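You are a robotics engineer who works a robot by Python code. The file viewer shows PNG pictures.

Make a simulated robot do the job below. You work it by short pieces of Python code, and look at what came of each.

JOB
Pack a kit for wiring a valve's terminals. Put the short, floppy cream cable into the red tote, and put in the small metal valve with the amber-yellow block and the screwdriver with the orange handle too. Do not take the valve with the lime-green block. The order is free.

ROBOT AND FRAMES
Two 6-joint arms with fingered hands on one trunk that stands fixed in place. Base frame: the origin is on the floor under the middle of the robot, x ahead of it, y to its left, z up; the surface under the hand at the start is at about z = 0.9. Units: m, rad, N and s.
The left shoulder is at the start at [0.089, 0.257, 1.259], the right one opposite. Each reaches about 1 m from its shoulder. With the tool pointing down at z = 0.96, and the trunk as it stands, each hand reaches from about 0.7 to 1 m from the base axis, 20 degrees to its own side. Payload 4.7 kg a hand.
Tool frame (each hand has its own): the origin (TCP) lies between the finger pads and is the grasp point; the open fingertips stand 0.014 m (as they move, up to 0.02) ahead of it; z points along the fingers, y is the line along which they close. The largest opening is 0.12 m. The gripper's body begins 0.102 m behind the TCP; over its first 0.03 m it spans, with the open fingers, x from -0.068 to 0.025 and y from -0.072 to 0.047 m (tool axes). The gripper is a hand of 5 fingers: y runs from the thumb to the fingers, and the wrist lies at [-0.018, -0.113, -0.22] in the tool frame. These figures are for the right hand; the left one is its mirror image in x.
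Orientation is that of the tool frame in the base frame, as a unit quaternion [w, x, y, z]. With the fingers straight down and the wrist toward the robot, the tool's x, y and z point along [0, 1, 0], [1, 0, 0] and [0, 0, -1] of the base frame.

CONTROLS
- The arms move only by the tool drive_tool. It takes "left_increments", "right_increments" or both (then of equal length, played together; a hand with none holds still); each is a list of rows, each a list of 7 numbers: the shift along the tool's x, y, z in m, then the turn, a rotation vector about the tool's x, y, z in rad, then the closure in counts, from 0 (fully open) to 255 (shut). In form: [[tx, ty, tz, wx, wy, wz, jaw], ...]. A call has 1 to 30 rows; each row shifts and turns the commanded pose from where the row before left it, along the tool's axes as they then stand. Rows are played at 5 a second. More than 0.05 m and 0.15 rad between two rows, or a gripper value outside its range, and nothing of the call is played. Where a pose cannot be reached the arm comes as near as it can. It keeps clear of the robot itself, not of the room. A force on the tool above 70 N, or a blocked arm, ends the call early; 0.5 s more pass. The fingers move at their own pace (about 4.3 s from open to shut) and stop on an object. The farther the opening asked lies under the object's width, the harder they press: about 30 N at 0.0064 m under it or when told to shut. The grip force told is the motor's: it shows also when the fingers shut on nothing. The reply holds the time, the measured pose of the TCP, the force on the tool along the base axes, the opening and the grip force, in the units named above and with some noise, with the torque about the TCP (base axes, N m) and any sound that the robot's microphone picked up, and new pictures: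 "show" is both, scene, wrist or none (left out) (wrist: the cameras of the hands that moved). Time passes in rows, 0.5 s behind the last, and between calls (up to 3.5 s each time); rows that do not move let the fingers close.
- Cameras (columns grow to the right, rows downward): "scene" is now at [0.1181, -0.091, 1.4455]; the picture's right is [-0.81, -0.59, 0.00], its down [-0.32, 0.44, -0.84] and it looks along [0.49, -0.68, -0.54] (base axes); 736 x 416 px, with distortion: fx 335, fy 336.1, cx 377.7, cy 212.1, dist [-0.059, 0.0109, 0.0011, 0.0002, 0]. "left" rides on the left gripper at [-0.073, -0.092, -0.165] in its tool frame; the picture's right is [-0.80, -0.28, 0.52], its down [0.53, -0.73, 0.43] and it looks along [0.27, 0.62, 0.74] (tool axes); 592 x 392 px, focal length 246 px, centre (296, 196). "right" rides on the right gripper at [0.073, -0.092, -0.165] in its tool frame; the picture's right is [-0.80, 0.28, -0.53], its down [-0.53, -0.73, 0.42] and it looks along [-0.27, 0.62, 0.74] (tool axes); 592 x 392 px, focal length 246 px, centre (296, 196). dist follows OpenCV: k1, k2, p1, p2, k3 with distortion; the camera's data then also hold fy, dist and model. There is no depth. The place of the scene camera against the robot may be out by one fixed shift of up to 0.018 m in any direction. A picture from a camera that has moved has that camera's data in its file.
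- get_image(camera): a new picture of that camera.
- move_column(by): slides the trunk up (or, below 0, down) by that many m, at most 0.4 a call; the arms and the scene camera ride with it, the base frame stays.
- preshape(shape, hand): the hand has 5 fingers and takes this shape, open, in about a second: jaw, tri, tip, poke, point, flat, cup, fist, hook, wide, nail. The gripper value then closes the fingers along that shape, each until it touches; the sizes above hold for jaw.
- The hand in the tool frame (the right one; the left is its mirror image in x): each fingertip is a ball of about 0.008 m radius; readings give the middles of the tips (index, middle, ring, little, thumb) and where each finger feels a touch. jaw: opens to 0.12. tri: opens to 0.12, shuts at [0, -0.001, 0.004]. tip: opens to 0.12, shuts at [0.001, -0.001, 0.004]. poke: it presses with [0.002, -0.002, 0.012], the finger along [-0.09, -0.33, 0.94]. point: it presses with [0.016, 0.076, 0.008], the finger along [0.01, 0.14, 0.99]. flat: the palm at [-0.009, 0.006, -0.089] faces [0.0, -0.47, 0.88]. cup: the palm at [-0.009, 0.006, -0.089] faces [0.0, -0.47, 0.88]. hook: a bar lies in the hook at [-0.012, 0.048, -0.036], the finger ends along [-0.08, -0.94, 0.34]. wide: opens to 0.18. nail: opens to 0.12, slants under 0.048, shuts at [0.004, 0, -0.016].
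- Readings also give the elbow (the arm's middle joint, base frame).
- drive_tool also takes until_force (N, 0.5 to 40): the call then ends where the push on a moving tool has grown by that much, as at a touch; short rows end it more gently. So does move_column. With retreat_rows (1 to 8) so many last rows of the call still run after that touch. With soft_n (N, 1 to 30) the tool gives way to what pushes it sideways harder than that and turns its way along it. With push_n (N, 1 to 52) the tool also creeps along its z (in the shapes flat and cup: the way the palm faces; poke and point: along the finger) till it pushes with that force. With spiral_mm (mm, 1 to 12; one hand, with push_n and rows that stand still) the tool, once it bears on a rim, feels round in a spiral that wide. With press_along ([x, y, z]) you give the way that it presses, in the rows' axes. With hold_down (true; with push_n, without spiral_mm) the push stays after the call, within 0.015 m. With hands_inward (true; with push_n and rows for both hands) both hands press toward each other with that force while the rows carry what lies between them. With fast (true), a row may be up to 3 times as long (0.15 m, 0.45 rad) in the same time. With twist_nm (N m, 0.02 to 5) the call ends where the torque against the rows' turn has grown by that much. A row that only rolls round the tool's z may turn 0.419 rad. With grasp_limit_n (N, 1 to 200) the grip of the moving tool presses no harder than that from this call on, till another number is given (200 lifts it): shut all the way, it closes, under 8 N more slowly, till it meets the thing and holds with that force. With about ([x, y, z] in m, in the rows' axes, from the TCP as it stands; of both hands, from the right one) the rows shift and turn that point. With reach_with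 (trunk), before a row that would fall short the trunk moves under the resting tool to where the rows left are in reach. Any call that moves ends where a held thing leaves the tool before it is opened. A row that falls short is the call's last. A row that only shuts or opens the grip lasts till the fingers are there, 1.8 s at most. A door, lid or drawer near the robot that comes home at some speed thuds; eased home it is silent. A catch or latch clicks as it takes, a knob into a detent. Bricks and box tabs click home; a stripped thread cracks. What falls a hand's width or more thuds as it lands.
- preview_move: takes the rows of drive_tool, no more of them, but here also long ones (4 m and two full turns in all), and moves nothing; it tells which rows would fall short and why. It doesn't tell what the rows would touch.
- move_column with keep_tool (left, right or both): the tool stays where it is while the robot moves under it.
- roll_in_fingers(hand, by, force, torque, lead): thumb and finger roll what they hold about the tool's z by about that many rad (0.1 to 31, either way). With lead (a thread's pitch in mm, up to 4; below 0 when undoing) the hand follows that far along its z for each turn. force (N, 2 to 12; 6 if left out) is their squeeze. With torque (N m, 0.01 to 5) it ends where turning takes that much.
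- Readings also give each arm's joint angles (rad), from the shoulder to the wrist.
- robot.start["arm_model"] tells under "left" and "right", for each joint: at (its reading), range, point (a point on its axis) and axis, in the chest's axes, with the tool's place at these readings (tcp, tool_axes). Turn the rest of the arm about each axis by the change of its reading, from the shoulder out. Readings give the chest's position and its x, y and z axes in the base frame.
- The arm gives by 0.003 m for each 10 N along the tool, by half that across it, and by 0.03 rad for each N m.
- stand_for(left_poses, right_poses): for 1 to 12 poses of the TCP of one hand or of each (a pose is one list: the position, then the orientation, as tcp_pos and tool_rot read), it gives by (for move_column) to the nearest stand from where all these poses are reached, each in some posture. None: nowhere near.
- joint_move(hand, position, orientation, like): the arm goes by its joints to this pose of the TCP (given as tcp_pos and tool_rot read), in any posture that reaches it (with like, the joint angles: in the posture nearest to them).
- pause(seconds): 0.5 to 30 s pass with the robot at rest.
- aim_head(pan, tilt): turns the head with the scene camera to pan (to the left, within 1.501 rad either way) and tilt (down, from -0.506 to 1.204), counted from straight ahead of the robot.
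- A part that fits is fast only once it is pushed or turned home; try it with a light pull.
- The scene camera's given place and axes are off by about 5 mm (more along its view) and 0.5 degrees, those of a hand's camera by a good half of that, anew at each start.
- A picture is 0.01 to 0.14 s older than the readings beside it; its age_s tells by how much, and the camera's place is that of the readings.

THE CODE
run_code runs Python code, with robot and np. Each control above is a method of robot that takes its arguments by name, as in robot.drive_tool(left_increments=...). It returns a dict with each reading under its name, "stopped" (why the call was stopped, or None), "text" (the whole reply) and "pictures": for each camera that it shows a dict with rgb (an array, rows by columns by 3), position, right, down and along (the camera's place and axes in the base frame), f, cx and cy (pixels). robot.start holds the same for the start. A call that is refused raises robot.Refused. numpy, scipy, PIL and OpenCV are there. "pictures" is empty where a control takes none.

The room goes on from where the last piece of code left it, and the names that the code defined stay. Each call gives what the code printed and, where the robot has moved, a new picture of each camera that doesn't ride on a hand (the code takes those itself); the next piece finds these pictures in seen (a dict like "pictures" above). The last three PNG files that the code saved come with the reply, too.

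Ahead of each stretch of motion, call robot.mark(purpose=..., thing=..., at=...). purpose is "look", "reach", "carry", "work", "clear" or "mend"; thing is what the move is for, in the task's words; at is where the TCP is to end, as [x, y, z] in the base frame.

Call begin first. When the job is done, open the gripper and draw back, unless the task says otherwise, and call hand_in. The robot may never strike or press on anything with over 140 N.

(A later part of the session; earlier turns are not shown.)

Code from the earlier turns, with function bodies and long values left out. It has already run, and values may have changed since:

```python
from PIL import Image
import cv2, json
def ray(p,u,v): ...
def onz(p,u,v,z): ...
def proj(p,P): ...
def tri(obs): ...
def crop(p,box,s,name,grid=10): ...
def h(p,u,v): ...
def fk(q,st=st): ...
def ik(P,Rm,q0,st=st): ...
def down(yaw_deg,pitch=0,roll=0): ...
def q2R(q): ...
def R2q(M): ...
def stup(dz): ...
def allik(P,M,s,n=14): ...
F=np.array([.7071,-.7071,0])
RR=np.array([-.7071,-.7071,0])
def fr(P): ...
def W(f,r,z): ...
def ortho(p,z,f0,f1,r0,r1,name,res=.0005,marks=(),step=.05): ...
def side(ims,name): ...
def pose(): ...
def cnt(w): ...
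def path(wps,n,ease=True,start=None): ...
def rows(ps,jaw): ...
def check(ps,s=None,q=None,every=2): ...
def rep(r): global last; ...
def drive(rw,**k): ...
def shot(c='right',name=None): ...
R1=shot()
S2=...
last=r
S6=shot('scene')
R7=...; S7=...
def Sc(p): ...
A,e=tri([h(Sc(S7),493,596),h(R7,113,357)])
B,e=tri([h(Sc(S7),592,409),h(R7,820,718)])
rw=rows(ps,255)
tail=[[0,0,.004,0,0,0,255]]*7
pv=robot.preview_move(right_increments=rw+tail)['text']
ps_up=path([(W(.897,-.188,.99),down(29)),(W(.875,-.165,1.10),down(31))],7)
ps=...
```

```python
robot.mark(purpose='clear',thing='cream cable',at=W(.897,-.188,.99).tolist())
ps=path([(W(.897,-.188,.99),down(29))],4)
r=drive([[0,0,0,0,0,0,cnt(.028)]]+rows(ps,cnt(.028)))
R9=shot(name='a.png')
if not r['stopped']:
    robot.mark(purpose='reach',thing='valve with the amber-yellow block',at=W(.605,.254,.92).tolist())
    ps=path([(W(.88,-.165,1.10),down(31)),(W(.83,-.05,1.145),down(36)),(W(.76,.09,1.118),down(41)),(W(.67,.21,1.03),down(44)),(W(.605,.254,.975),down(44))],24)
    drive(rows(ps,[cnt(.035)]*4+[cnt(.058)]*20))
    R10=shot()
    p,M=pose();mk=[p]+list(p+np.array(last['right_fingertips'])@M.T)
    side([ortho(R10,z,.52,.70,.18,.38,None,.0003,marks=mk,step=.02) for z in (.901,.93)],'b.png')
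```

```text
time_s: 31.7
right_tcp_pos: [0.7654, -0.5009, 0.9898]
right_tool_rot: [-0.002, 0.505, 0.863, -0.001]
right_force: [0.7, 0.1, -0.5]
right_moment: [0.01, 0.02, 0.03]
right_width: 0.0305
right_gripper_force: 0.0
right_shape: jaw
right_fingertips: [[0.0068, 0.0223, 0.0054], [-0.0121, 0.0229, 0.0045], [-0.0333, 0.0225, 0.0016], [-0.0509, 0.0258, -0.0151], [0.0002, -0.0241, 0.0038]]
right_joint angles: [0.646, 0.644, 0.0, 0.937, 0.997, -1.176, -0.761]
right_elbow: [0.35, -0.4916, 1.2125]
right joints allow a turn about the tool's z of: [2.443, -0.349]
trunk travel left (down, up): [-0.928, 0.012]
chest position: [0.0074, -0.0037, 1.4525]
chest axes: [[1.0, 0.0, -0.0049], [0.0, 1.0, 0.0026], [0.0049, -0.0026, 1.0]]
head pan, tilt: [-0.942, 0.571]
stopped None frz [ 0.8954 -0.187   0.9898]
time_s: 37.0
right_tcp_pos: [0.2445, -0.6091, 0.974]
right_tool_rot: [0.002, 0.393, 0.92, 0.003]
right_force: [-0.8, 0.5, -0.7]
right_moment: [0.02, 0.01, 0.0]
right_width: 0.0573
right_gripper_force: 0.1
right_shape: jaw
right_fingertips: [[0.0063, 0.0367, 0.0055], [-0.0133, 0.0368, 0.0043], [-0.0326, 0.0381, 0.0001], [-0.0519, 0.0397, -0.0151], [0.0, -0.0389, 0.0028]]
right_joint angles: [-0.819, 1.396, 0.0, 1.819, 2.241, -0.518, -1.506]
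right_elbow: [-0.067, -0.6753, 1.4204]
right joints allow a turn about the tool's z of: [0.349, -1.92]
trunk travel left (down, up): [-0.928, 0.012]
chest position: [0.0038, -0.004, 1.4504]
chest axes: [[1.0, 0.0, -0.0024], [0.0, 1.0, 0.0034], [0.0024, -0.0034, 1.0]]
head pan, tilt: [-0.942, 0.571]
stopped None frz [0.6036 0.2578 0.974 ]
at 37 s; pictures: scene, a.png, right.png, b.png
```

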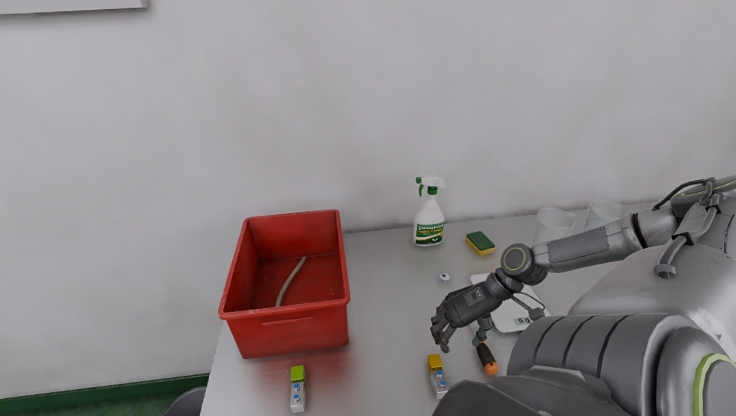

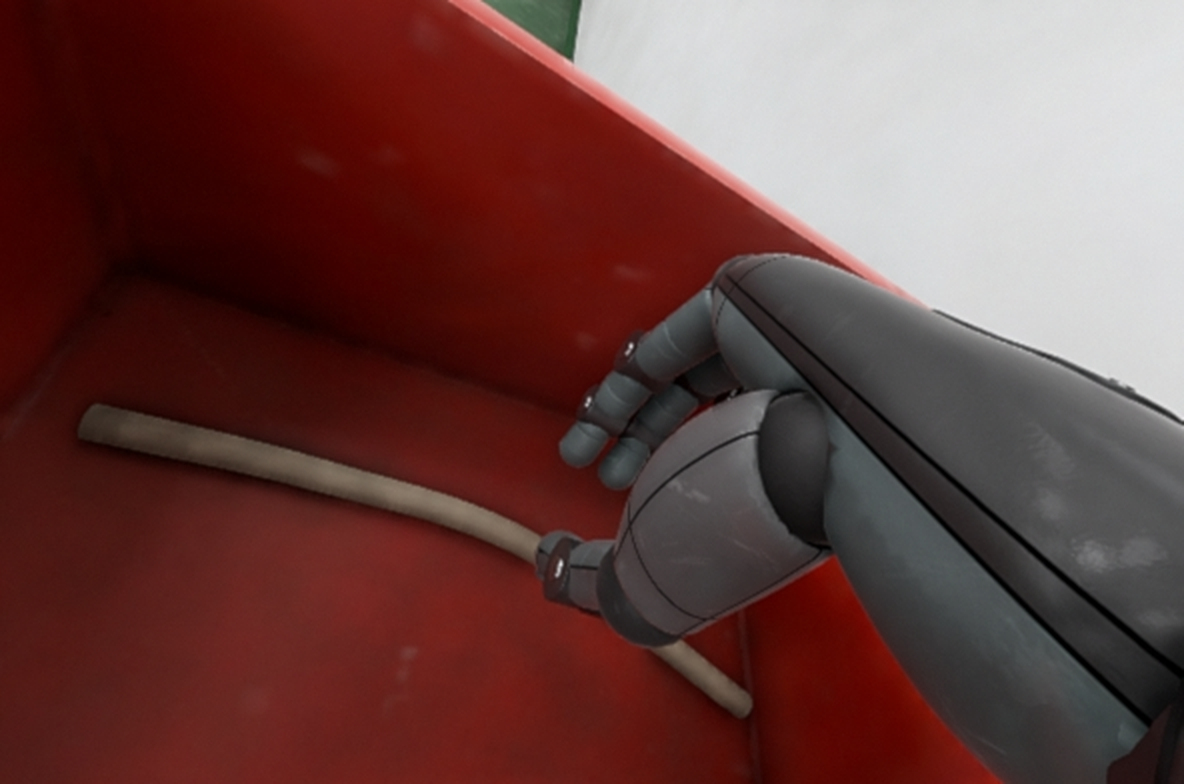

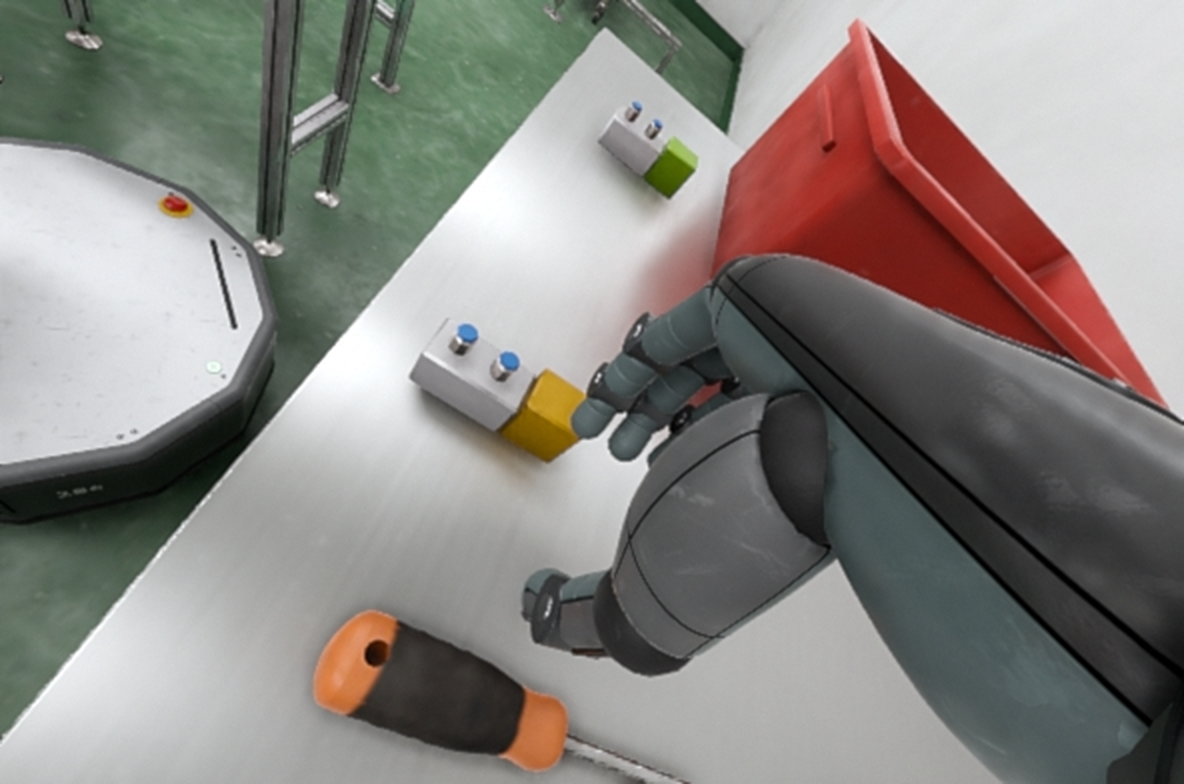

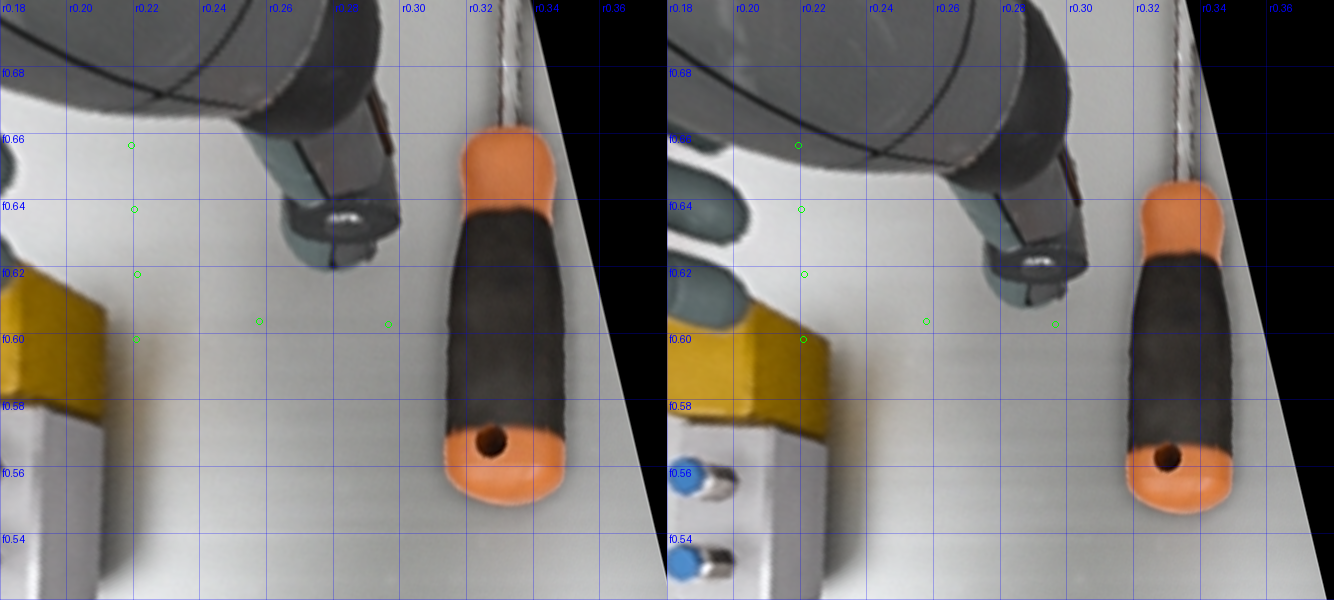

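```python
R11=robot.get_image(camera='right')['pictures']['right'];S11=shot('scene')
print('change',np.abs(cv2.GaussianBlur(R11['rgb'],(5,5),0).astype(int)-cv2.GaussianBlur(R10['rgb'],(5,5),0))[150:240,195:300].max())
side([ortho(q,z,.46,.66,.14,.27,None,.0003,step=.02) for q,z in ((R11,.901),(R11,.93),(Sc(S11),.93))],'b.png')
a=np.hstack([S6['rgb'][160:,200:520],S11['rgb'][160:,200:520]]);Image.fromarray(a).resize((1600,640),Image.LANCZOS).save('a.png')
```

```text
change 17
at 37 s; pictures: scene.png, b.png, a.png
```

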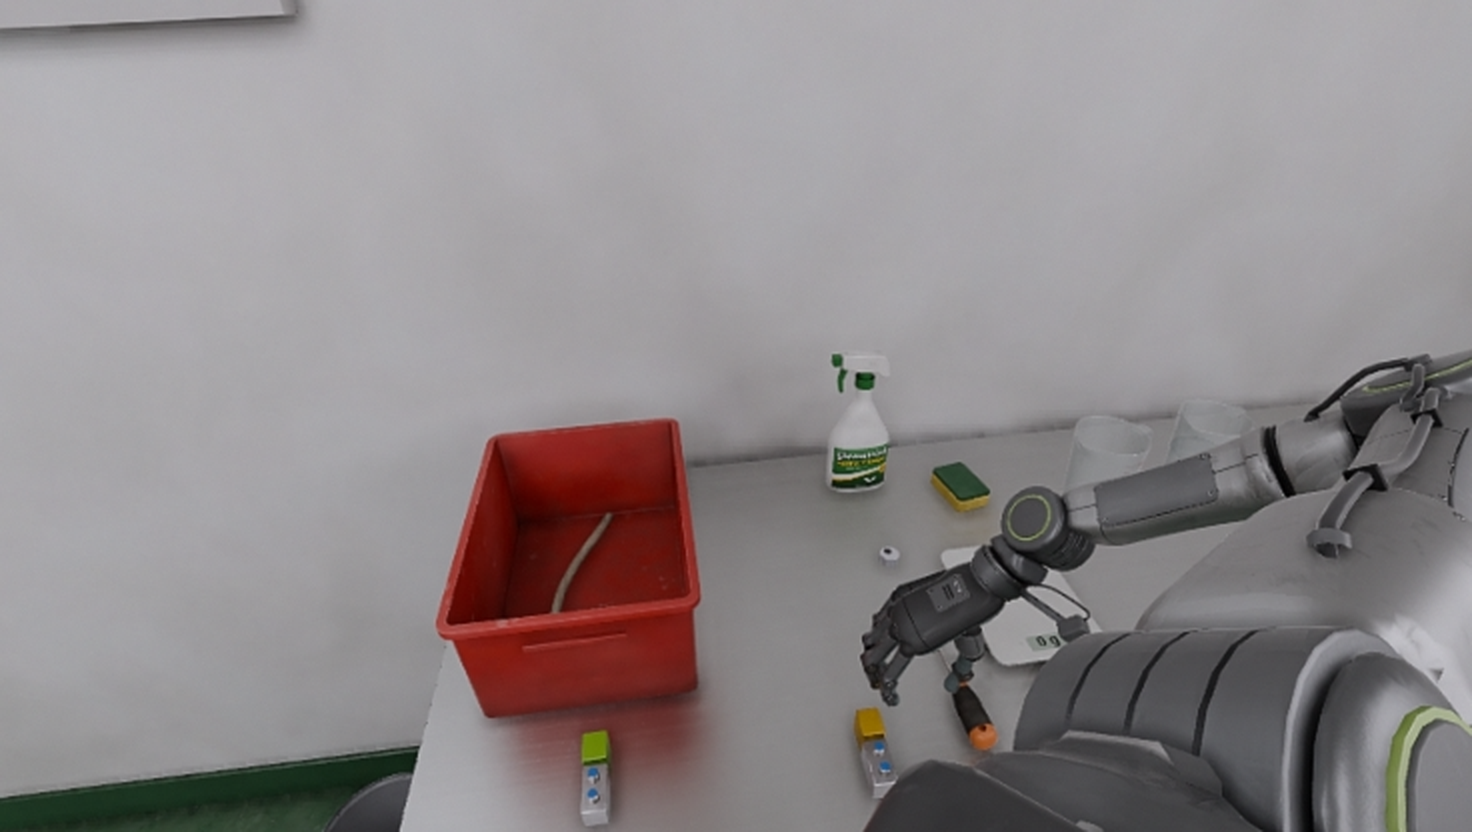

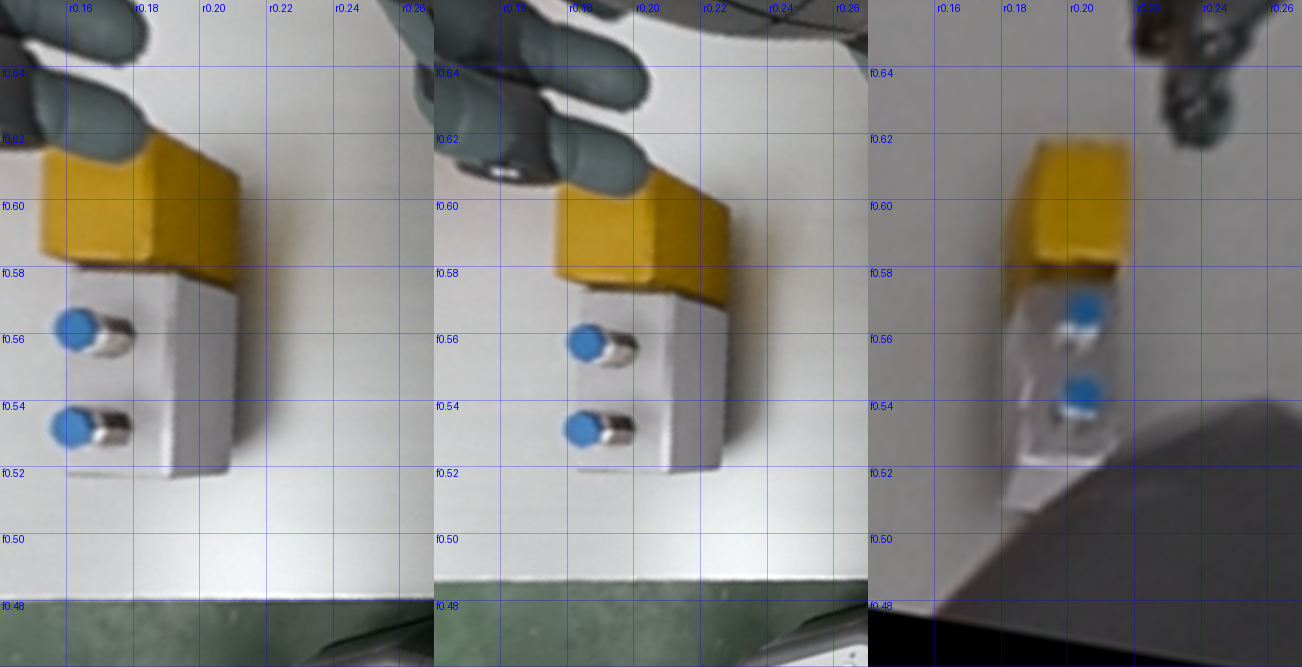

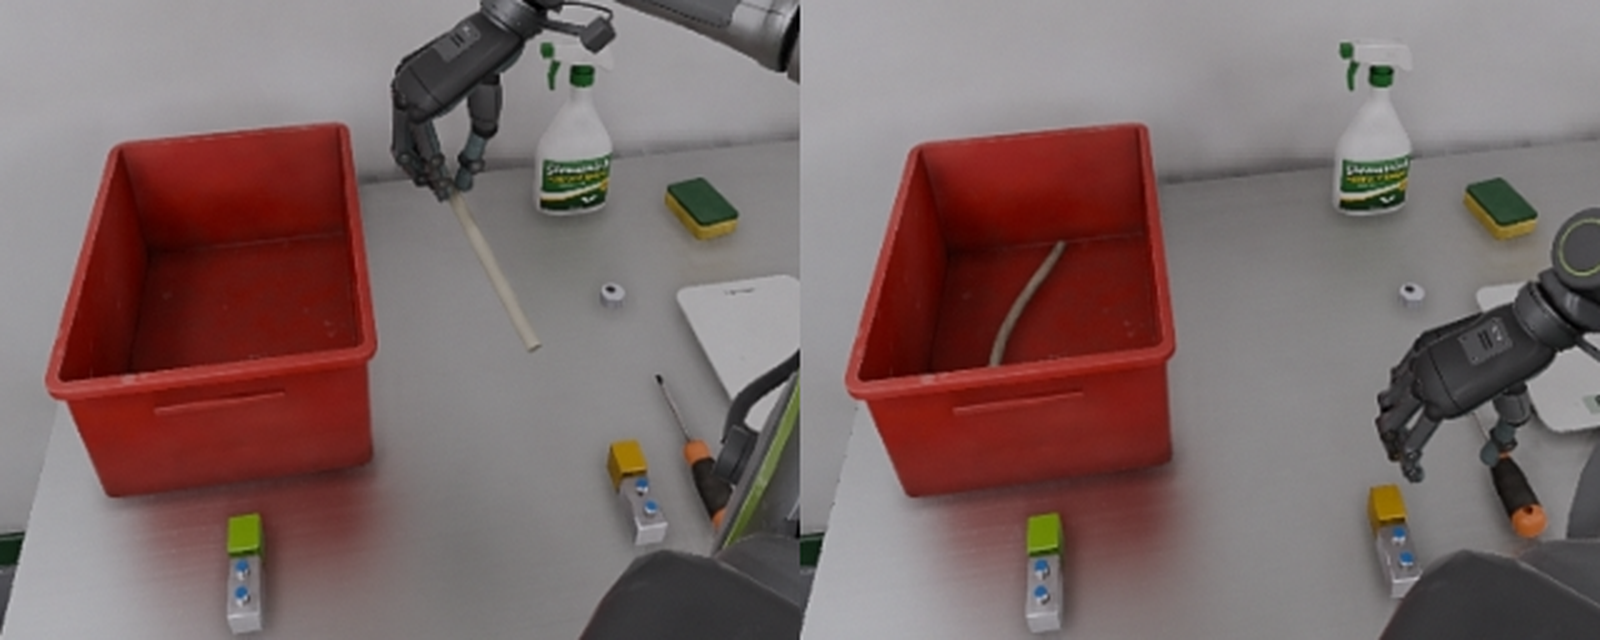

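```python
robot.mark(purpose='reach',thing='valve with the amber-yellow block',at=W(.555,.196,.92).tolist())
ps=path([(W(.563,.205,.974),down(43.5)),(W(.555,.196,.962),down(43.5))],7);q=check(ps,every=7)
ps2=path([(W(.555,.196,.92),down(43.5))],6,start=ps[-1]);check(ps2,q=q,every=6)
j=cnt(.058)
pv=robot.preview_move(right_increments=rows(ps,j)+rows(ps2,j))['text'];print(pv)
if pv.startswith('every row'):
    drive(rows(ps,j));R12=shot()
    p,M=pose();mk=[p]+list(p+np.array(last['right_fingertips'])@M.T)
    side([ortho(R12,z,.48,.64,.13,.27,None,.0003,marks=mk,step=.02) for z in (.901,.93)],'b.png')
```

```text
0 [0.604 0.258 0.974] [-0.8   1.39  0.    1.81  2.23 -0.54 -1.49] err 0.0 el [0.43 0.52 1.41] wr [0.62 0.37 1.19]
7 [0.555 0.196 0.962] [-0.74  1.25  0.    2.01  1.67 -0.55 -0.98] err 0.0 el [0.4  0.53 1.36] wr [0.57 0.31 1.18]
max step 0.014840868326216101 0.0022692947020326853
0 [0.555 0.196 0.962] [-0.74  1.25  0.    2.01  1.67 -0.55 -0.98] err 0.0 el [0.4  0.53 1.36] wr [0.57 0.31 1.18]
6 [0.555 0.196 0.92 ] [-0.66  1.1   0.    1.92  1.6  -0.66 -1.03] err 0.0 el [0.38 0.52 1.3 ] wr [0.57 0.31 1.14]
max step 0.008711111111111114 3.673457418428389e-19
every row is in reach
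right fingertips at the last pose, as now bent (base frame): [[0.277, -0.498, 0.914], [0.291, -0.512, 0.915], [0.305, -0.526, 0.918], [0.319, -0.538, 0.934], [0.227, -0.555, 0.916]]
time_s: 38.9
right_tcp_pos: [0.2529, -0.5273, 0.961]
right_tool_rot: [-0.002, 0.392, 0.92, -0.001]
right_force: [0.3, -0.4, -0.5]
right_moment: [-0.01, -0.02, -0.02]
right_width: 0.0573
right_gripper_force: 0.0
right_shape: jaw
right_fingertips: [[0.0063, 0.0367, 0.0055], [-0.0133, 0.0368, 0.0043], [-0.0326, 0.0381, 0.0001], [-0.0519, 0.0397, -0.0151], [0.0, -0.0389, 0.0028]]
right_joint angles: [-0.742, 1.248, 0.0, 2.028, 1.63, -0.545, -0.942]
right_elbow: [-0.0888, -0.6559, 1.3645]
right joints allow a turn about the tool's z of: [0.175, -1.745]
trunk travel left (down, up): [-0.928, 0.012]
chest position: [0.0039, -0.0038, 1.4505]
chest axes: [[1.0, 0.0, -0.0025], [0.0, 1.0, 0.0032], [0.0025, -0.0032, 1.0]]
head pan, tilt: [-0.942, 0.571]
stopped None frz [0.5517 0.194  0.961 ]
at 39 s; pictures: scene, right.png, b.png
```

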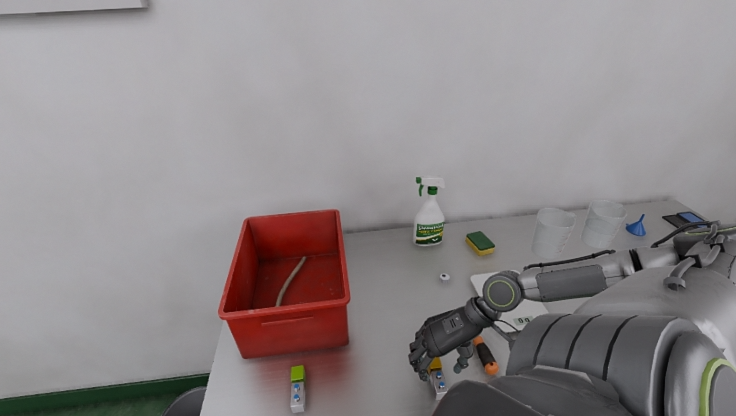

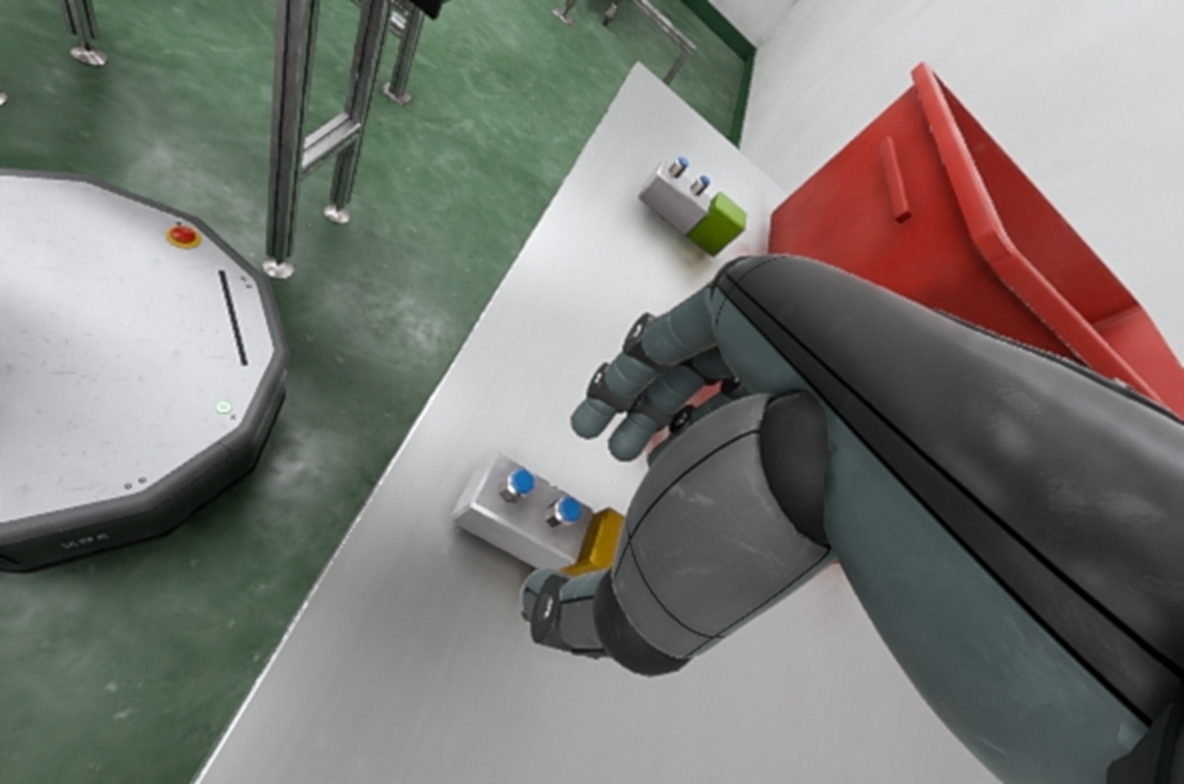

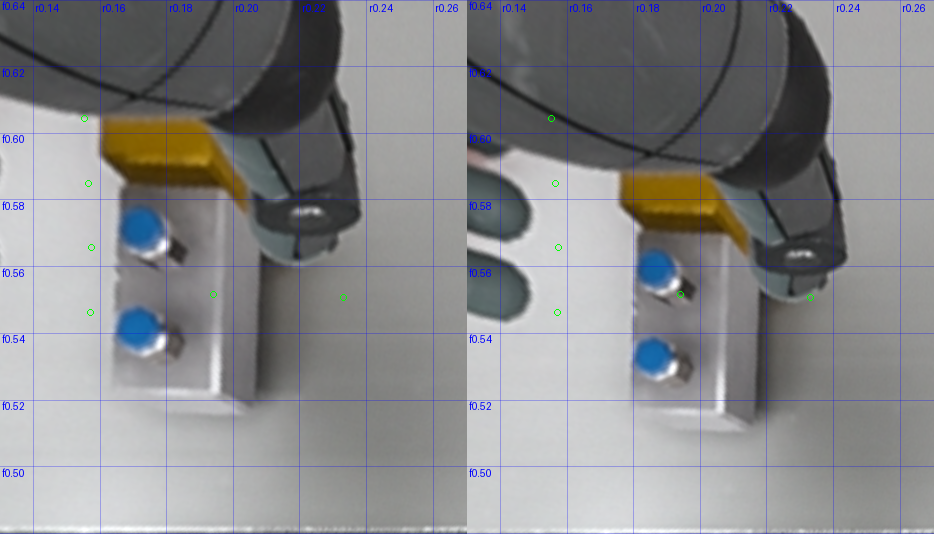

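```python
ps=path([(W(.555,.1945,.921),down(43.5))],6)
r=drive(rows(ps,[cnt(.058)]*3+[cnt(.048)]*3))
if not r['stopped'] and np.linalg.norm(r['right_force'])<4:
    drive([[0,0,0,0,0,0,255]]*2,grasp_limit_n=20)
R13=shot()
```

```text
time_s: 40.6
right_tcp_pos: [0.2555, -0.5306, 0.9225]
right_tool_rot: [0.003, 0.396, 0.918, 0.003]
right_force: [0.3, 0.9, 0.8]
right_moment: [-0.02, -0.01, 0.01]
right_width: 0.0479
right_gripper_force: 0.1
right_shape: jaw
right_fingertips: [[0.0069, 0.032, 0.0054], [-0.0128, 0.0332, 0.0041], [-0.0334, 0.0332, 0.0017], [-0.0518, 0.0365, -0.0151], [0.0003, -0.0331, 0.0031]]
right_joint angles: [-0.672, 1.105, 0.0, 1.937, 1.59, -0.639, -1.021]
right_elbow: [-0.1029, -0.6319, 1.3066]
right joints allow a turn about the tool's z of: [2.443, -1.745]
trunk travel left (down, up): [-0.928, 0.012]
chest position: [0.0041, -0.0037, 1.4505]
chest axes: [[1.0, 0.0, -0.0026], [0.0, 1.0, 0.0031], [0.0026, -0.0031, 1.0]]
head pan, tilt: [-0.942, 0.571]
stopped None frz [0.5559 0.1945 0.9225]
time_s: 42.6
right_tcp_pos: [0.2554, -0.5307, 0.9224]
right_tool_rot: [0.003, 0.396, 0.918, 0.003]
right_force: [0.2, 0.6, 0.1]
right_mean force: [0.08, -0.08, 0.23]
right_moment: [0.03, -0.03, 0.03]
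right_width: 0.0212
right_gripper_force: 19.6
right_shape: jaw
right_fingertips: [[0.0067, 0.0191, 0.0047], [-0.0135, 0.0187, 0.0036], [-0.0318, 0.0155, 0.0008], [-0.0513, 0.0139, -0.0146], [0.0012, -0.0227, 0.0031]]
right_touch: [[0.0078, 0.0131, 0.0048], [-0.0129, 0.0106, 0.0044], [-0.0321, 0.0099, 0.0003], -, [0.0004, -0.0148, 0.0036]]
right_joint angles: [-0.672, 1.105, 0.0, 1.936, 1.592, -0.639, -1.023]
right_elbow: [-0.1029, -0.6319, 1.3066]
right joints allow a turn about the tool's z of: [2.443, -1.745]
trunk travel left (down, up): [-0.928, 0.012]
chest position: [0.0041, -0.0036, 1.4504]
chest axes: [[1.0, 0.0, -0.0026], [0.0, 1.0, 0.0031], [0.0026, -0.0031, 1.0]]
head pan, tilt: [-0.942, 0.571]
stopped None frz [0.5559 0.1947 0.9224]
at 43 s; pictures: scene, right.png
```

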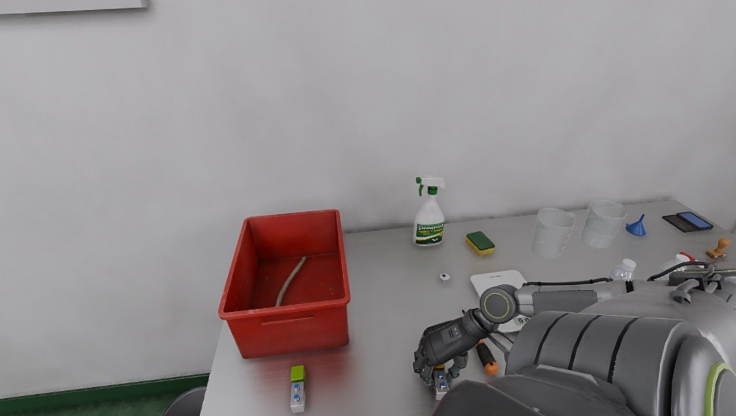

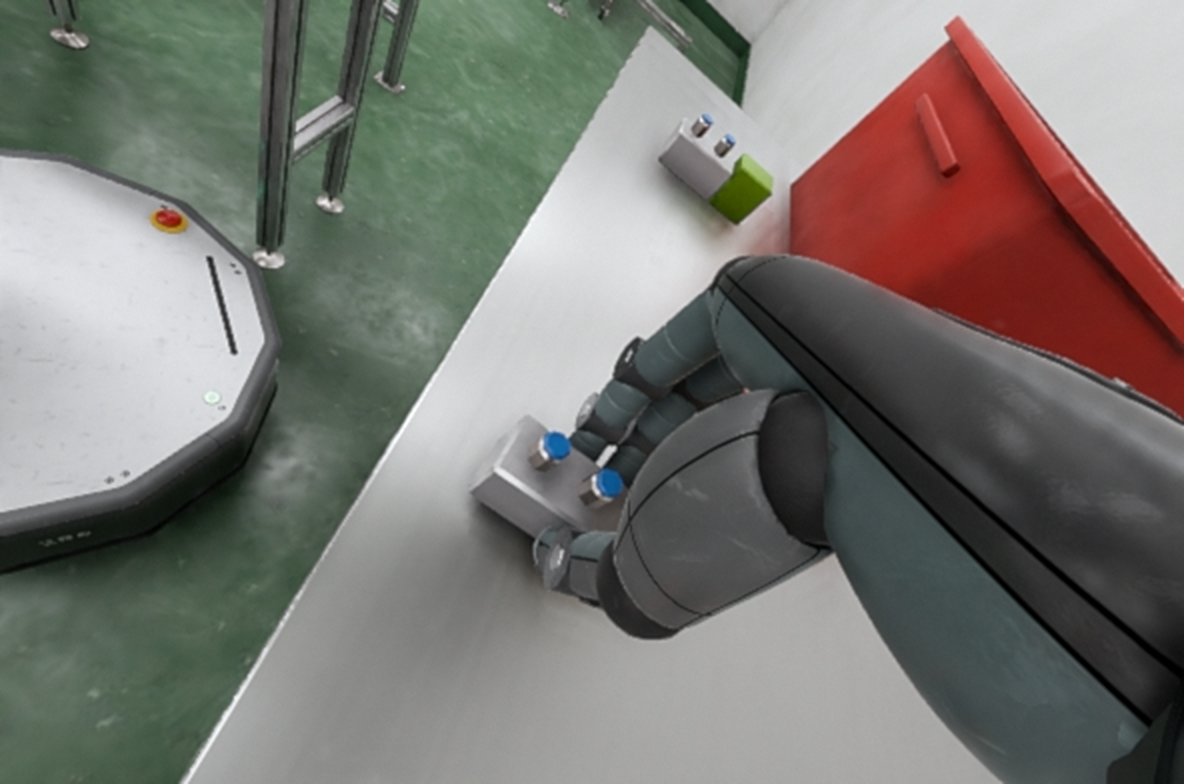

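```python
cab=np.array([fr(onz(*h(R9,u,v),.911)) for u,v in [(85,422),(250,457),(420,500),(530,548),(680,660),(748,710)]]);print(cab)
cabd=np.vstack([np.linspace(a,b,12) for a,b in zip(cab[:-1],cab[1:])])
walls=[((.68,-.29,.9),(.694,.014,1.082)),((1.065,-.29,.9),(1.08,.014,1.082)),((.68,-.29,.9),(1.08,-.275,1.082)),((.68,-.002,.9),(1.08,.014,1.082))]
def dwall(P):
    A=fr(np.atleast_2d(P));return min(np.linalg.norm(np.maximum(0,np.maximum(np.array(lo)-A,A-np.array(hi))),axis=1).min() for lo,hi in walls)
def clear(p,M,q):
    pts=fk(q,last)[2];T=lambda v:p+M@np.array(v);ls=lambda a,b:np.linspace(a,b,25)
    return dict(fore=dwall(ls(pts[4],pts[5]))-.04,elb=dwall(ls(pts[3],(pts[3]+pts[4])/2))-.07,wr=dwall(pts[5])-.05,hand=dwall(ls(pts[5],T([-.018,0,-.08])))-.042,cam=dwall(T([.076,-.1,-.173]))-.025,
      fing=min(dwall(ls(T([.01,.055,-.04]),T([-.055,.055,-.04]))),dwall(T([0,-.05,-.04])))-.012)
def foot(p,M,x0,x1): return fr(p+np.outer(np.linspace(x0,x1,15),M[:,0]))
def dist2(A,B): return np.linalg.norm(A[:,None,:2]-B[None,:,:2],axis=2).min()
qs=[.65,.6,0,.8,1,-1.05,-.8]
for n,f,r_,yw,pt in [('v',.97,-.075,-45,0),('v',.98,-.085,-20,0),('v',.95,-.09,-10,0),('v',.93,-.1,0,0),('v',.88,-.125,29,0),('v',.80,-.14,45,0),('v',.78,-.14,60,0),('v',.76,-.13,75,0),('v',.76,-.11,90,0),
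  ('s',.82,-.14,40,0),('s',.82,-.14,45,10),('s',.85,-.08,45,20),('s',.85,-.08,45,-20),('s',.86,-.09,40,-15),('s',.88,-.125,25,0)]:
    p,M=W(f,r_,.924),down(yw,pt);q,e=ik(p,M,qs,last)
    ft=foot(p,M,*((.04,-.053) if n=='v' else (.055,-.155)))
    print(n,f,r_,yw,pt,q.round(2),round(e,3),{k:round(float(v),3) for k,v in clear(p,M,q).items()},'cable',round(dist2(ft,cabd),3),'ends',ft[0,:2].round(2),ft[-1,:2].round(2))
```

```text
[[ 0.7181 -0.1979  0.911 ]
 [ 0.7728 -0.1988  0.911 ]
 [ 0.8464 -0.1965  0.911 ]
 [ 0.9077 -0.1842  0.911 ]
 [ 1.0078 -0.1394  0.911 ]
 [ 1.0582 -0.1173  0.911 ]]
v 0.97 -0.075 -45 0 [ 0.58  0.6   0.    0.88  0.15 -1.02  0.7 ] 0.0 {'fore': 0.025, 'elb': 0.054, 'wr': 0.033, 'hand': 0.013, 'cam': 0.1, 'fing': 0.006} cable 0.038 ends [ 0.97 -0.11] [ 0.97 -0.02]
v 0.98 -0.085 -20 0 [ 0.61  0.65  0.    0.75  0.54 -0.83  0.07] 0.0 {'fore': 0.025, 'elb': 0.067, 'wr': 0.015, 'hand': -0.004, 'cam': 0.086, 'fing': -0.0} cable 0.035 ends [ 0.96 -0.12] [ 1.   -0.04]
v 0.95 -0.09 -10 0 [ 0.53  0.66  0.    0.89  0.66 -0.88 -0.1 ] 0.0 {'fore': 0.023, 'elb': 0.078, 'wr': 0.013, 'hand': -0.008, 'cam': 0.069, 'fing': 0.026} cable 0.048 ends [ 0.93 -0.12] [ 0.98 -0.05]
v 0.93 -0.1 0 0 [ 0.51  0.67  0.    0.93  0.79 -0.91 -0.3 ] 0.0 {'fore': 0.023, 'elb': 0.082, 'wr': 0.013, 'hand': -0.007, 'cam': 0.057, 'fing': 0.045} cable 0.054 ends [ 0.9  -0.13] [ 0.97 -0.06]
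v 0.88 -0.125 29 0 [ 0.53  0.66  0.    0.9   1.09 -1.08 -0.88] 0.0 {'fore': 0.023, 'elb': 0.078, 'wr': 0.013, 'hand': 0.003, 'cam': 0.025, 'fing': 0.063} cable 0.058 ends [ 0.84 -0.14] [ 0.93 -0.11]
v 0.8 -0.14 45 0 [ 0.42  0.63  0.    1.14  1.12 -1.24 -0.98] 0.0 {'fore': 0.018, 'elb': 0.089, 'wr': 0.017, 'hand': 0.016, 'cam': 0.009, 'fing': 0.068} cable 0.054 ends [ 0.76 -0.14] [ 0.85 -0.14]
v 0.78 -0.14 60 0 [ 0.46  0.62  0.    1.09  1.18 -1.38 -1.23] 0.0 {'fore': 0.019, 'elb': 0.079, 'wr': 0.021, 'hand': 0.022, 'cam': 0.001, 'fing': 0.05} cable 0.043 ends [ 0.74 -0.13] [ 0.83 -0.15]
v 0.76 -0.13 75 0 [ 0.48  0.61  0.    1.05  1.21 -1.53 -1.46] 0.0 {'fore': 0.02, 'elb': 0.072, 'wr': 0.023, 'hand': 0.025, 'cam': -0.01, 'fing': 0.018} cable 0.041 ends [ 0.73 -0.11] [ 0.81 -0.16]
v 0.76 -0.11 90 0 [ 0.54  0.62  0.    0.93  1.2  -1.68 -1.74] 0.0 {'fore': 0.023, 'elb': 0.063, 'wr': 0.024, 'hand': 0.024, 'cam': -0.01, 'fing': 0.008} cable 0.051 ends [ 0.73 -0.08] [ 0.8  -0.15]
s 0.82 -0.14 40 0 [ 0.44  0.63  0.    1.1   1.1  -1.19 -0.93] 0.0 {'fore': 0.02, 'elb': 0.085, 'wr': 0.017, 'hand': 0.015, 'cam': 0.019, 'fing': 0.067} cable 0.026 ends [ 0.77 -0.14] [ 0.97 -0.13]
s 0.82 -0.14 45 10 [ 0.54  0.59  0.    1.03  0.93 -1.35 -0.96] 0.0 {'fore': 0.031, 'elb': 0.058, 'wr': 0.052, 'hand': 0.053, 'cam': 0.033, 'fing': 0.062} cable 0.013 ends [ 0.76 -0.14] [ 0.97 -0.14]
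s 0.85 -0.08 45 20 [ 0.59  0.64  0.    0.91  0.82 -1.42 -1.01] 0.0 {'fore': 0.046, 'elb': 0.064, 'wr': 0.049, 'hand': 0.031, 'cam': 0.033, 'fing': 0.033} cable 0.056 ends [ 0.79 -0.08] [ 1.   -0.08]
s 0.85 -0.08 45 -20 [ 0.4   0.75  0.    0.79  1.75 -1.14 -1.53] 0.0 {'fore': 0.048, 'elb': 0.134, 'wr': 0.038, 'hand': -0.042, 'cam': 0.034, 'fing': 0.005} cable 0.056 ends [ 0.79 -0.08] [ 1.   -0.08]
s 0.86 -0.09 40 -15 [ 0.41  0.74  0.    0.87  1.59 -1.06 -1.34] 0.0 {'fore': 0.028, 'elb': 0.128, 'wr': 0.018, 'hand': -0.042, 'cam': 0.005, 'fing': 0.018} cable 0.055 ends [ 0.81 -0.09] [ 1.01 -0.08]
s 0.88 -0.125 25 0 [ 0.5   0.66  0.    0.95  1.04 -1.06 -0.78] 0.0 {'fore': 0.023, 'elb': 0.08, 'wr': 0.013, 'hand': 0.004, 'cam': 0.032, 'fing': 0.064} cable 0.053 ends [ 0.83 -0.14] [ 1.03 -0.07]
at 43 s; pictures: none, as the robot has not moved
```

```python
Pv=W(.808,-.143,.945)
ps=path([(W(.57,.192,.975),down(43.5)),(W(.66,.155,1.07),down(44)),(W(.745,.06,1.138),down(45)),(W(.795,-.075,1.142),down(45)),(W(.808,-.14,1.085),down(45)),(Pv,down(45))],30)
q=check(ps,every=3)
q=np.array(last['right_joint angles']);mn={}
for p,M in ps:
    q,e=ik(p,M,q,last);c=clear(p,M,q);c['valve']=dwall(p+np.outer(np.linspace(.04,-.053,9),M[:,0])+M[:,2]*.01)-.025
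    for k,v in c.items(): mn[k]=round(min(mn.get(k,9),float(v)),3)
print(mn)
pv=robot.preview_move(right_increments=rows(ps,255))['text'];print(pv)
if pv.startswith('every row') and min(mn.values())>.008:
    robot.mark(purpose='carry',thing='valve with the amber-yellow block',at=W(.808,-.143,.926).tolist())
    drive(rows(ps,255));R14=shot()
```

```text
0 [0.556 0.195 0.922] [-0.66  1.1   0.    1.92  1.61 -0.65 -1.04] err 0.0 el [0.38 0.52 1.3 ] wr [0.57 0.31 1.14]
3 [0.566 0.193 0.965] [-0.71  1.26  0.    1.99  1.7  -0.56 -0.99] err 0.0 el [0.41 0.52 1.36] wr [0.58 0.31 1.18]
6 [0.598 0.185 1.014] [-0.74  1.47  0.    1.99  1.94 -0.45 -1.06] err 0.0 el [0.46 0.51 1.43] wr [0.61 0.3  1.23]
9 [0.653 0.161 1.064] [-0.66  1.62  0.    1.93  2.17 -0.49 -1.13] err 0.0 el [0.5  0.48 1.48] wr [0.67 0.27 1.28]
12 [0.703 0.11  1.114] [-0.38  1.57  0.    1.86  2.   -0.73 -0.89] err 0.0 el [0.52 0.46 1.45] wr [0.72 0.22 1.33]
15 [0.755 0.046 1.139] [ 0.02  1.33  0.    1.73  1.73 -1.11 -0.71] err 0.0 el [0.56 0.41 1.35] wr [0.77 0.16 1.36]
18 [ 0.786 -0.042  1.142] [ 0.32  1.07  0.    1.62  1.48 -1.37 -0.62] err 0.0 el [0.59 0.3  1.27] wr [0.8  0.07 1.36]
21 [ 0.805 -0.12   1.118] [ 0.48  0.87  0.    1.48  1.28 -1.46 -0.65] err 0.0 el [0.6  0.21 1.23] wr [ 0.82 -0.01  1.34]
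24 [ 0.808 -0.141  1.055] [ 0.48  0.76  0.    1.37  1.18 -1.41 -0.75] err 0.0 el [0.59 0.18 1.2 ] wr [ 0.83 -0.03  1.28]
27 [ 0.808 -0.143  0.994] [ 0.45  0.69  0.    1.26  1.14 -1.33 -0.86] err 0.0 el [0.57 0.17 1.18] wr [ 0.83 -0.03  1.21]
30 [ 0.808 -0.143  0.945] [ 0.45  0.64  0.    1.16  1.13 -1.27 -0.96] err 0.0 el [0.56 0.16 1.16] wr [ 0.83 -0.03  1.17]
max step 0.03217812945002957 0.004702309473220543
{'fore': 0.036, 'elb': 0.088, 'wr': 0.038, 'hand': 0.032, 'cam': 0.027, 'fing': 0.065, 'valve': 0.023}
every row is in reach
right fingertips at the last pose, as now bent (base frame): [[0.683, -0.452, 0.937], [0.697, -0.467, 0.938], [0.709, -0.482, 0.942], [0.721, -0.496, 0.957], [0.658, -0.486, 0.939]]
time_s: 49.2
right_tcp_pos: [0.6767, -0.468, 0.9401]
right_tool_rot: [-0.004, 0.383, 0.924, -0.004]
right_force: [-0.4, 0.3, -1.4]
right_moment: [0.0, 0.01, 0.0]
right_width: 0.0203
right_gripper_force: 19.9
right_shape: jaw
right_fingertips: [[0.0081, 0.0184, 0.0052], [-0.0135, 0.0187, 0.0036], [-0.0327, 0.0161, -0.0001], [-0.0507, 0.015, -0.014], [0.0011, -0.022, 0.0036]]
right_touch: [[0.008, 0.0127, 0.0055], [-0.0119, 0.0103, 0.0044], [-0.0338, 0.0102, 0.0001], [-0.0502, 0.0081, -0.0149], [-0.0003, -0.0156, 0.0046]]
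right_joint angles: [0.445, 0.637, 0.0, 1.169, 1.11, -1.272, -0.944]
right_elbow: [0.2813, -0.5068, 1.1602]
right joints allow a turn about the tool's z of: [3.316, -0.873]
trunk travel left (down, up): [-0.928, 0.012]
chest position: [0.0076, -0.0036, 1.4513]
chest axes: [[1.0, 0.0, -0.0048], [0.0, 1.0, 0.0027], [0.0048, -0.0027, 1.0]]
head pan, tilt: [-0.942, 0.571]
stopped None frz [ 0.8094 -0.1476  0.9401]
at 49 s; pictures: scene, right.png
```

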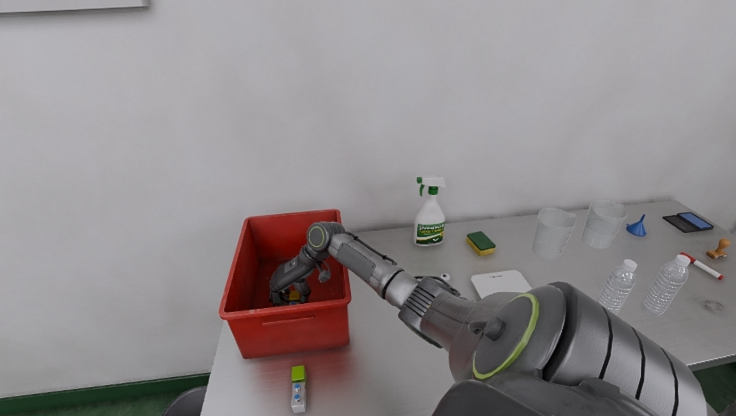

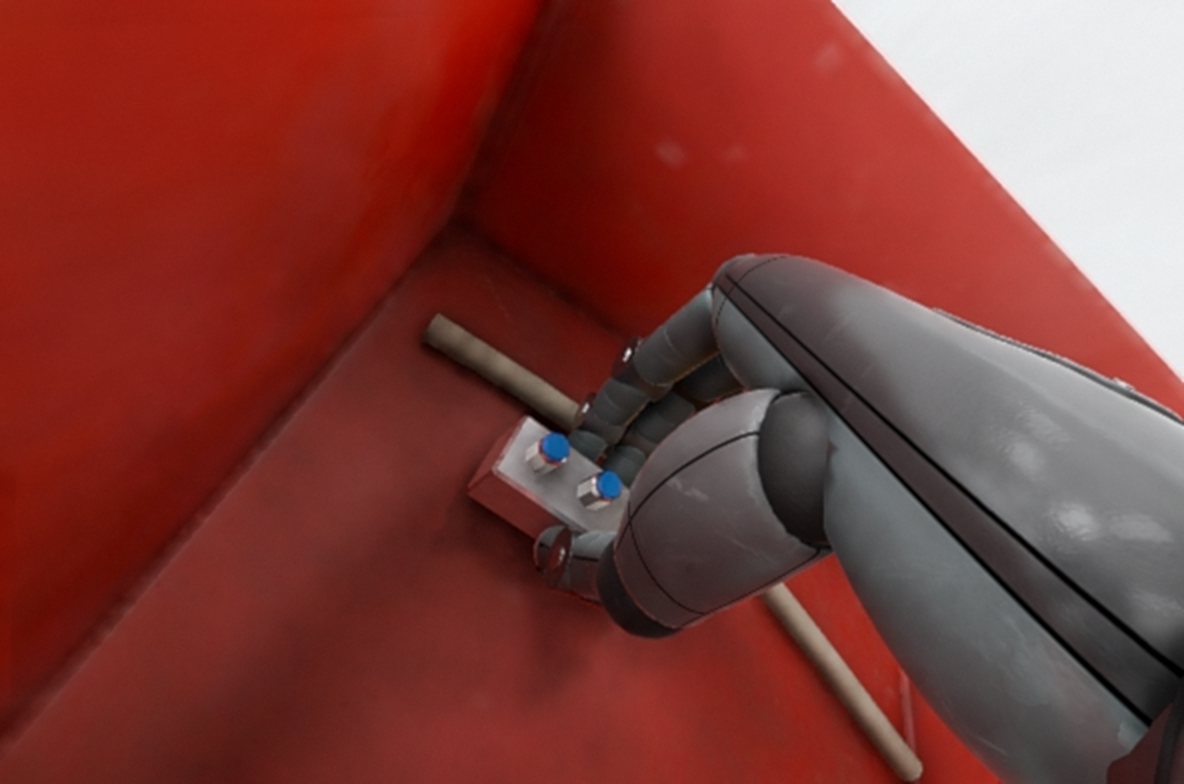

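```python
r=drive([[0,-.001,.003,0,0,0,255]]*3+[[0,0,.0025,0,0,0,255]]*5,until_force=2.5)
R15=shot()
Ps=W(.605,.333,.965)
p,M=pose()
ps=path([(p+[0,0,.07],down(45)),(W(.808,-.135,1.09),down(45)),(W(.80,-.04,1.142),down(45)),(W(.76,.10,1.118),down(45)),(W(.67,.26,1.025),down(45)),(Ps,down(45))],26)
q=check(ps,every=3)
print(robot.preview_move(right_increments=rows(ps,100)+[[0,0,.048,0,0,0,100]])['text'])
```

```text
time_s: 51.3
right_tcp_pos: [0.6721, -0.4724, 0.9263]
right_tool_rot: [-0.003, 0.384, 0.923, -0.002]
right_force: [0.9, -0.6, -0.2]
right_moment: [-0.01, -0.03, -0.03]
right_width: 0.0203
right_gripper_force: 19.8
right_shape: jaw
right_fingertips: [[0.0081, 0.0184, 0.0052], [-0.013, 0.0163, 0.0036], [-0.0333, 0.015, -0.0001], [-0.051, 0.0135, -0.014], [0.0011, -0.022, 0.0036]]
right_touch: [[0.0075, 0.013, 0.005], [-0.0121, 0.0113, 0.004], [-0.0331, 0.008, 0.0006], [-0.0496, 0.0084, -0.014], [0.0, -0.0166, 0.0031]]
right_joint angles: [0.435, 0.632, 0.0, 1.141, 1.115, -1.25, -0.977]
right_elbow: [0.2815, -0.5066, 1.1534]
right joints allow a turn about the tool's z of: [3.316, -0.698]
trunk travel left (down, up): [-0.928, 0.012]
chest position: [0.0075, -0.0037, 1.4513]
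chest axes: [[1.0, 0.0, -0.0047], [0.0, 1.0, 0.0027], [0.0047, -0.0027, 1.0]]
head pan, tilt: [-0.942, 0.571]
stopped in row 8 (right hand): the force on the tool changed by as much as was asked; the commanded pose now lies on the row's line, as far along as the tool got
stopped stopped in row 8 (right hand): the force on the tool changed by as much as was asked; the commanded pose now lies on the row's line, as far along as the tool got frz [ 0.8093 -0.1412  0.9263]
0 [ 0.809 -0.141  0.926] [ 0.44  0.63  0.    1.11  1.12 -1.24 -0.99] err 0.0 el [0.56 0.15 1.16] wr [ 0.83 -0.03  1.15]
3 [ 0.809 -0.141  0.98 ] [ 0.44  0.68  0.    1.24  1.14 -1.31 -0.89] err 0.0 el [0.57 0.17 1.17] wr [ 0.83 -0.03  1.2 ]
6 [ 0.809 -0.138  1.063] [ 0.47  0.78  0.    1.39  1.2  -1.41 -0.74] err 0.0 el [0.59 0.19 1.2 ] wr [ 0.83 -0.02  1.28]
9 [ 0.805 -0.087  1.13 ] [ 0.43  0.95  0.    1.52  1.36 -1.44 -0.65] err 0.0 el [0.6  0.25 1.25] wr [0.82 0.03 1.35]
12 [0.787 0.019 1.136] [ 0.16  1.21  0.    1.62  1.64 -1.24 -0.72] err 0.0 el [0.58 0.36 1.31] wr [0.81 0.13 1.36]
15 [0.751 0.119 1.112] [-0.23  1.46  0.    1.69  1.98 -0.92 -0.97] err 0.0 el [0.53 0.45 1.4 ] wr [0.77 0.23 1.33]
18 [0.709 0.203 1.066] [-0.6   1.59  0.    1.7   2.34 -0.69 -1.38] err 0.0 el [0.5  0.48 1.46] wr [0.73 0.32 1.29]
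21 [0.664 0.267 1.019] [-0.79  1.54  0.    1.68  2.52 -0.62 -1.67] err 0.0 el [0.47 0.5  1.46] wr [0.68 0.38 1.24]
24 [0.624 0.313 0.983] [-0.87  1.45  0.    1.66  2.53 -0.63 -1.81] err 0.0 el [0.44 0.52 1.44] wr [0.64 0.43 1.2 ]
26 [0.605 0.333 0.965] [-0.89  1.39  0.    1.64  2.51 -0.65 -1.86] err 0.0 el [0.42 0.53 1.43] wr [0.62 0.45 1.19]
max step 0.03978259546072854 0.0026557867858268817
every row is in reach
right fingertips at the last pose, as now bent (base frame): [[0.201, -0.647, 0.911], [0.214, -0.662, 0.913], [0.227, -0.677, 0.917], [0.239, -0.69, 0.931], [0.177, -0.679, 0.912]]
at 51 s; pictures: scene, right.png
```

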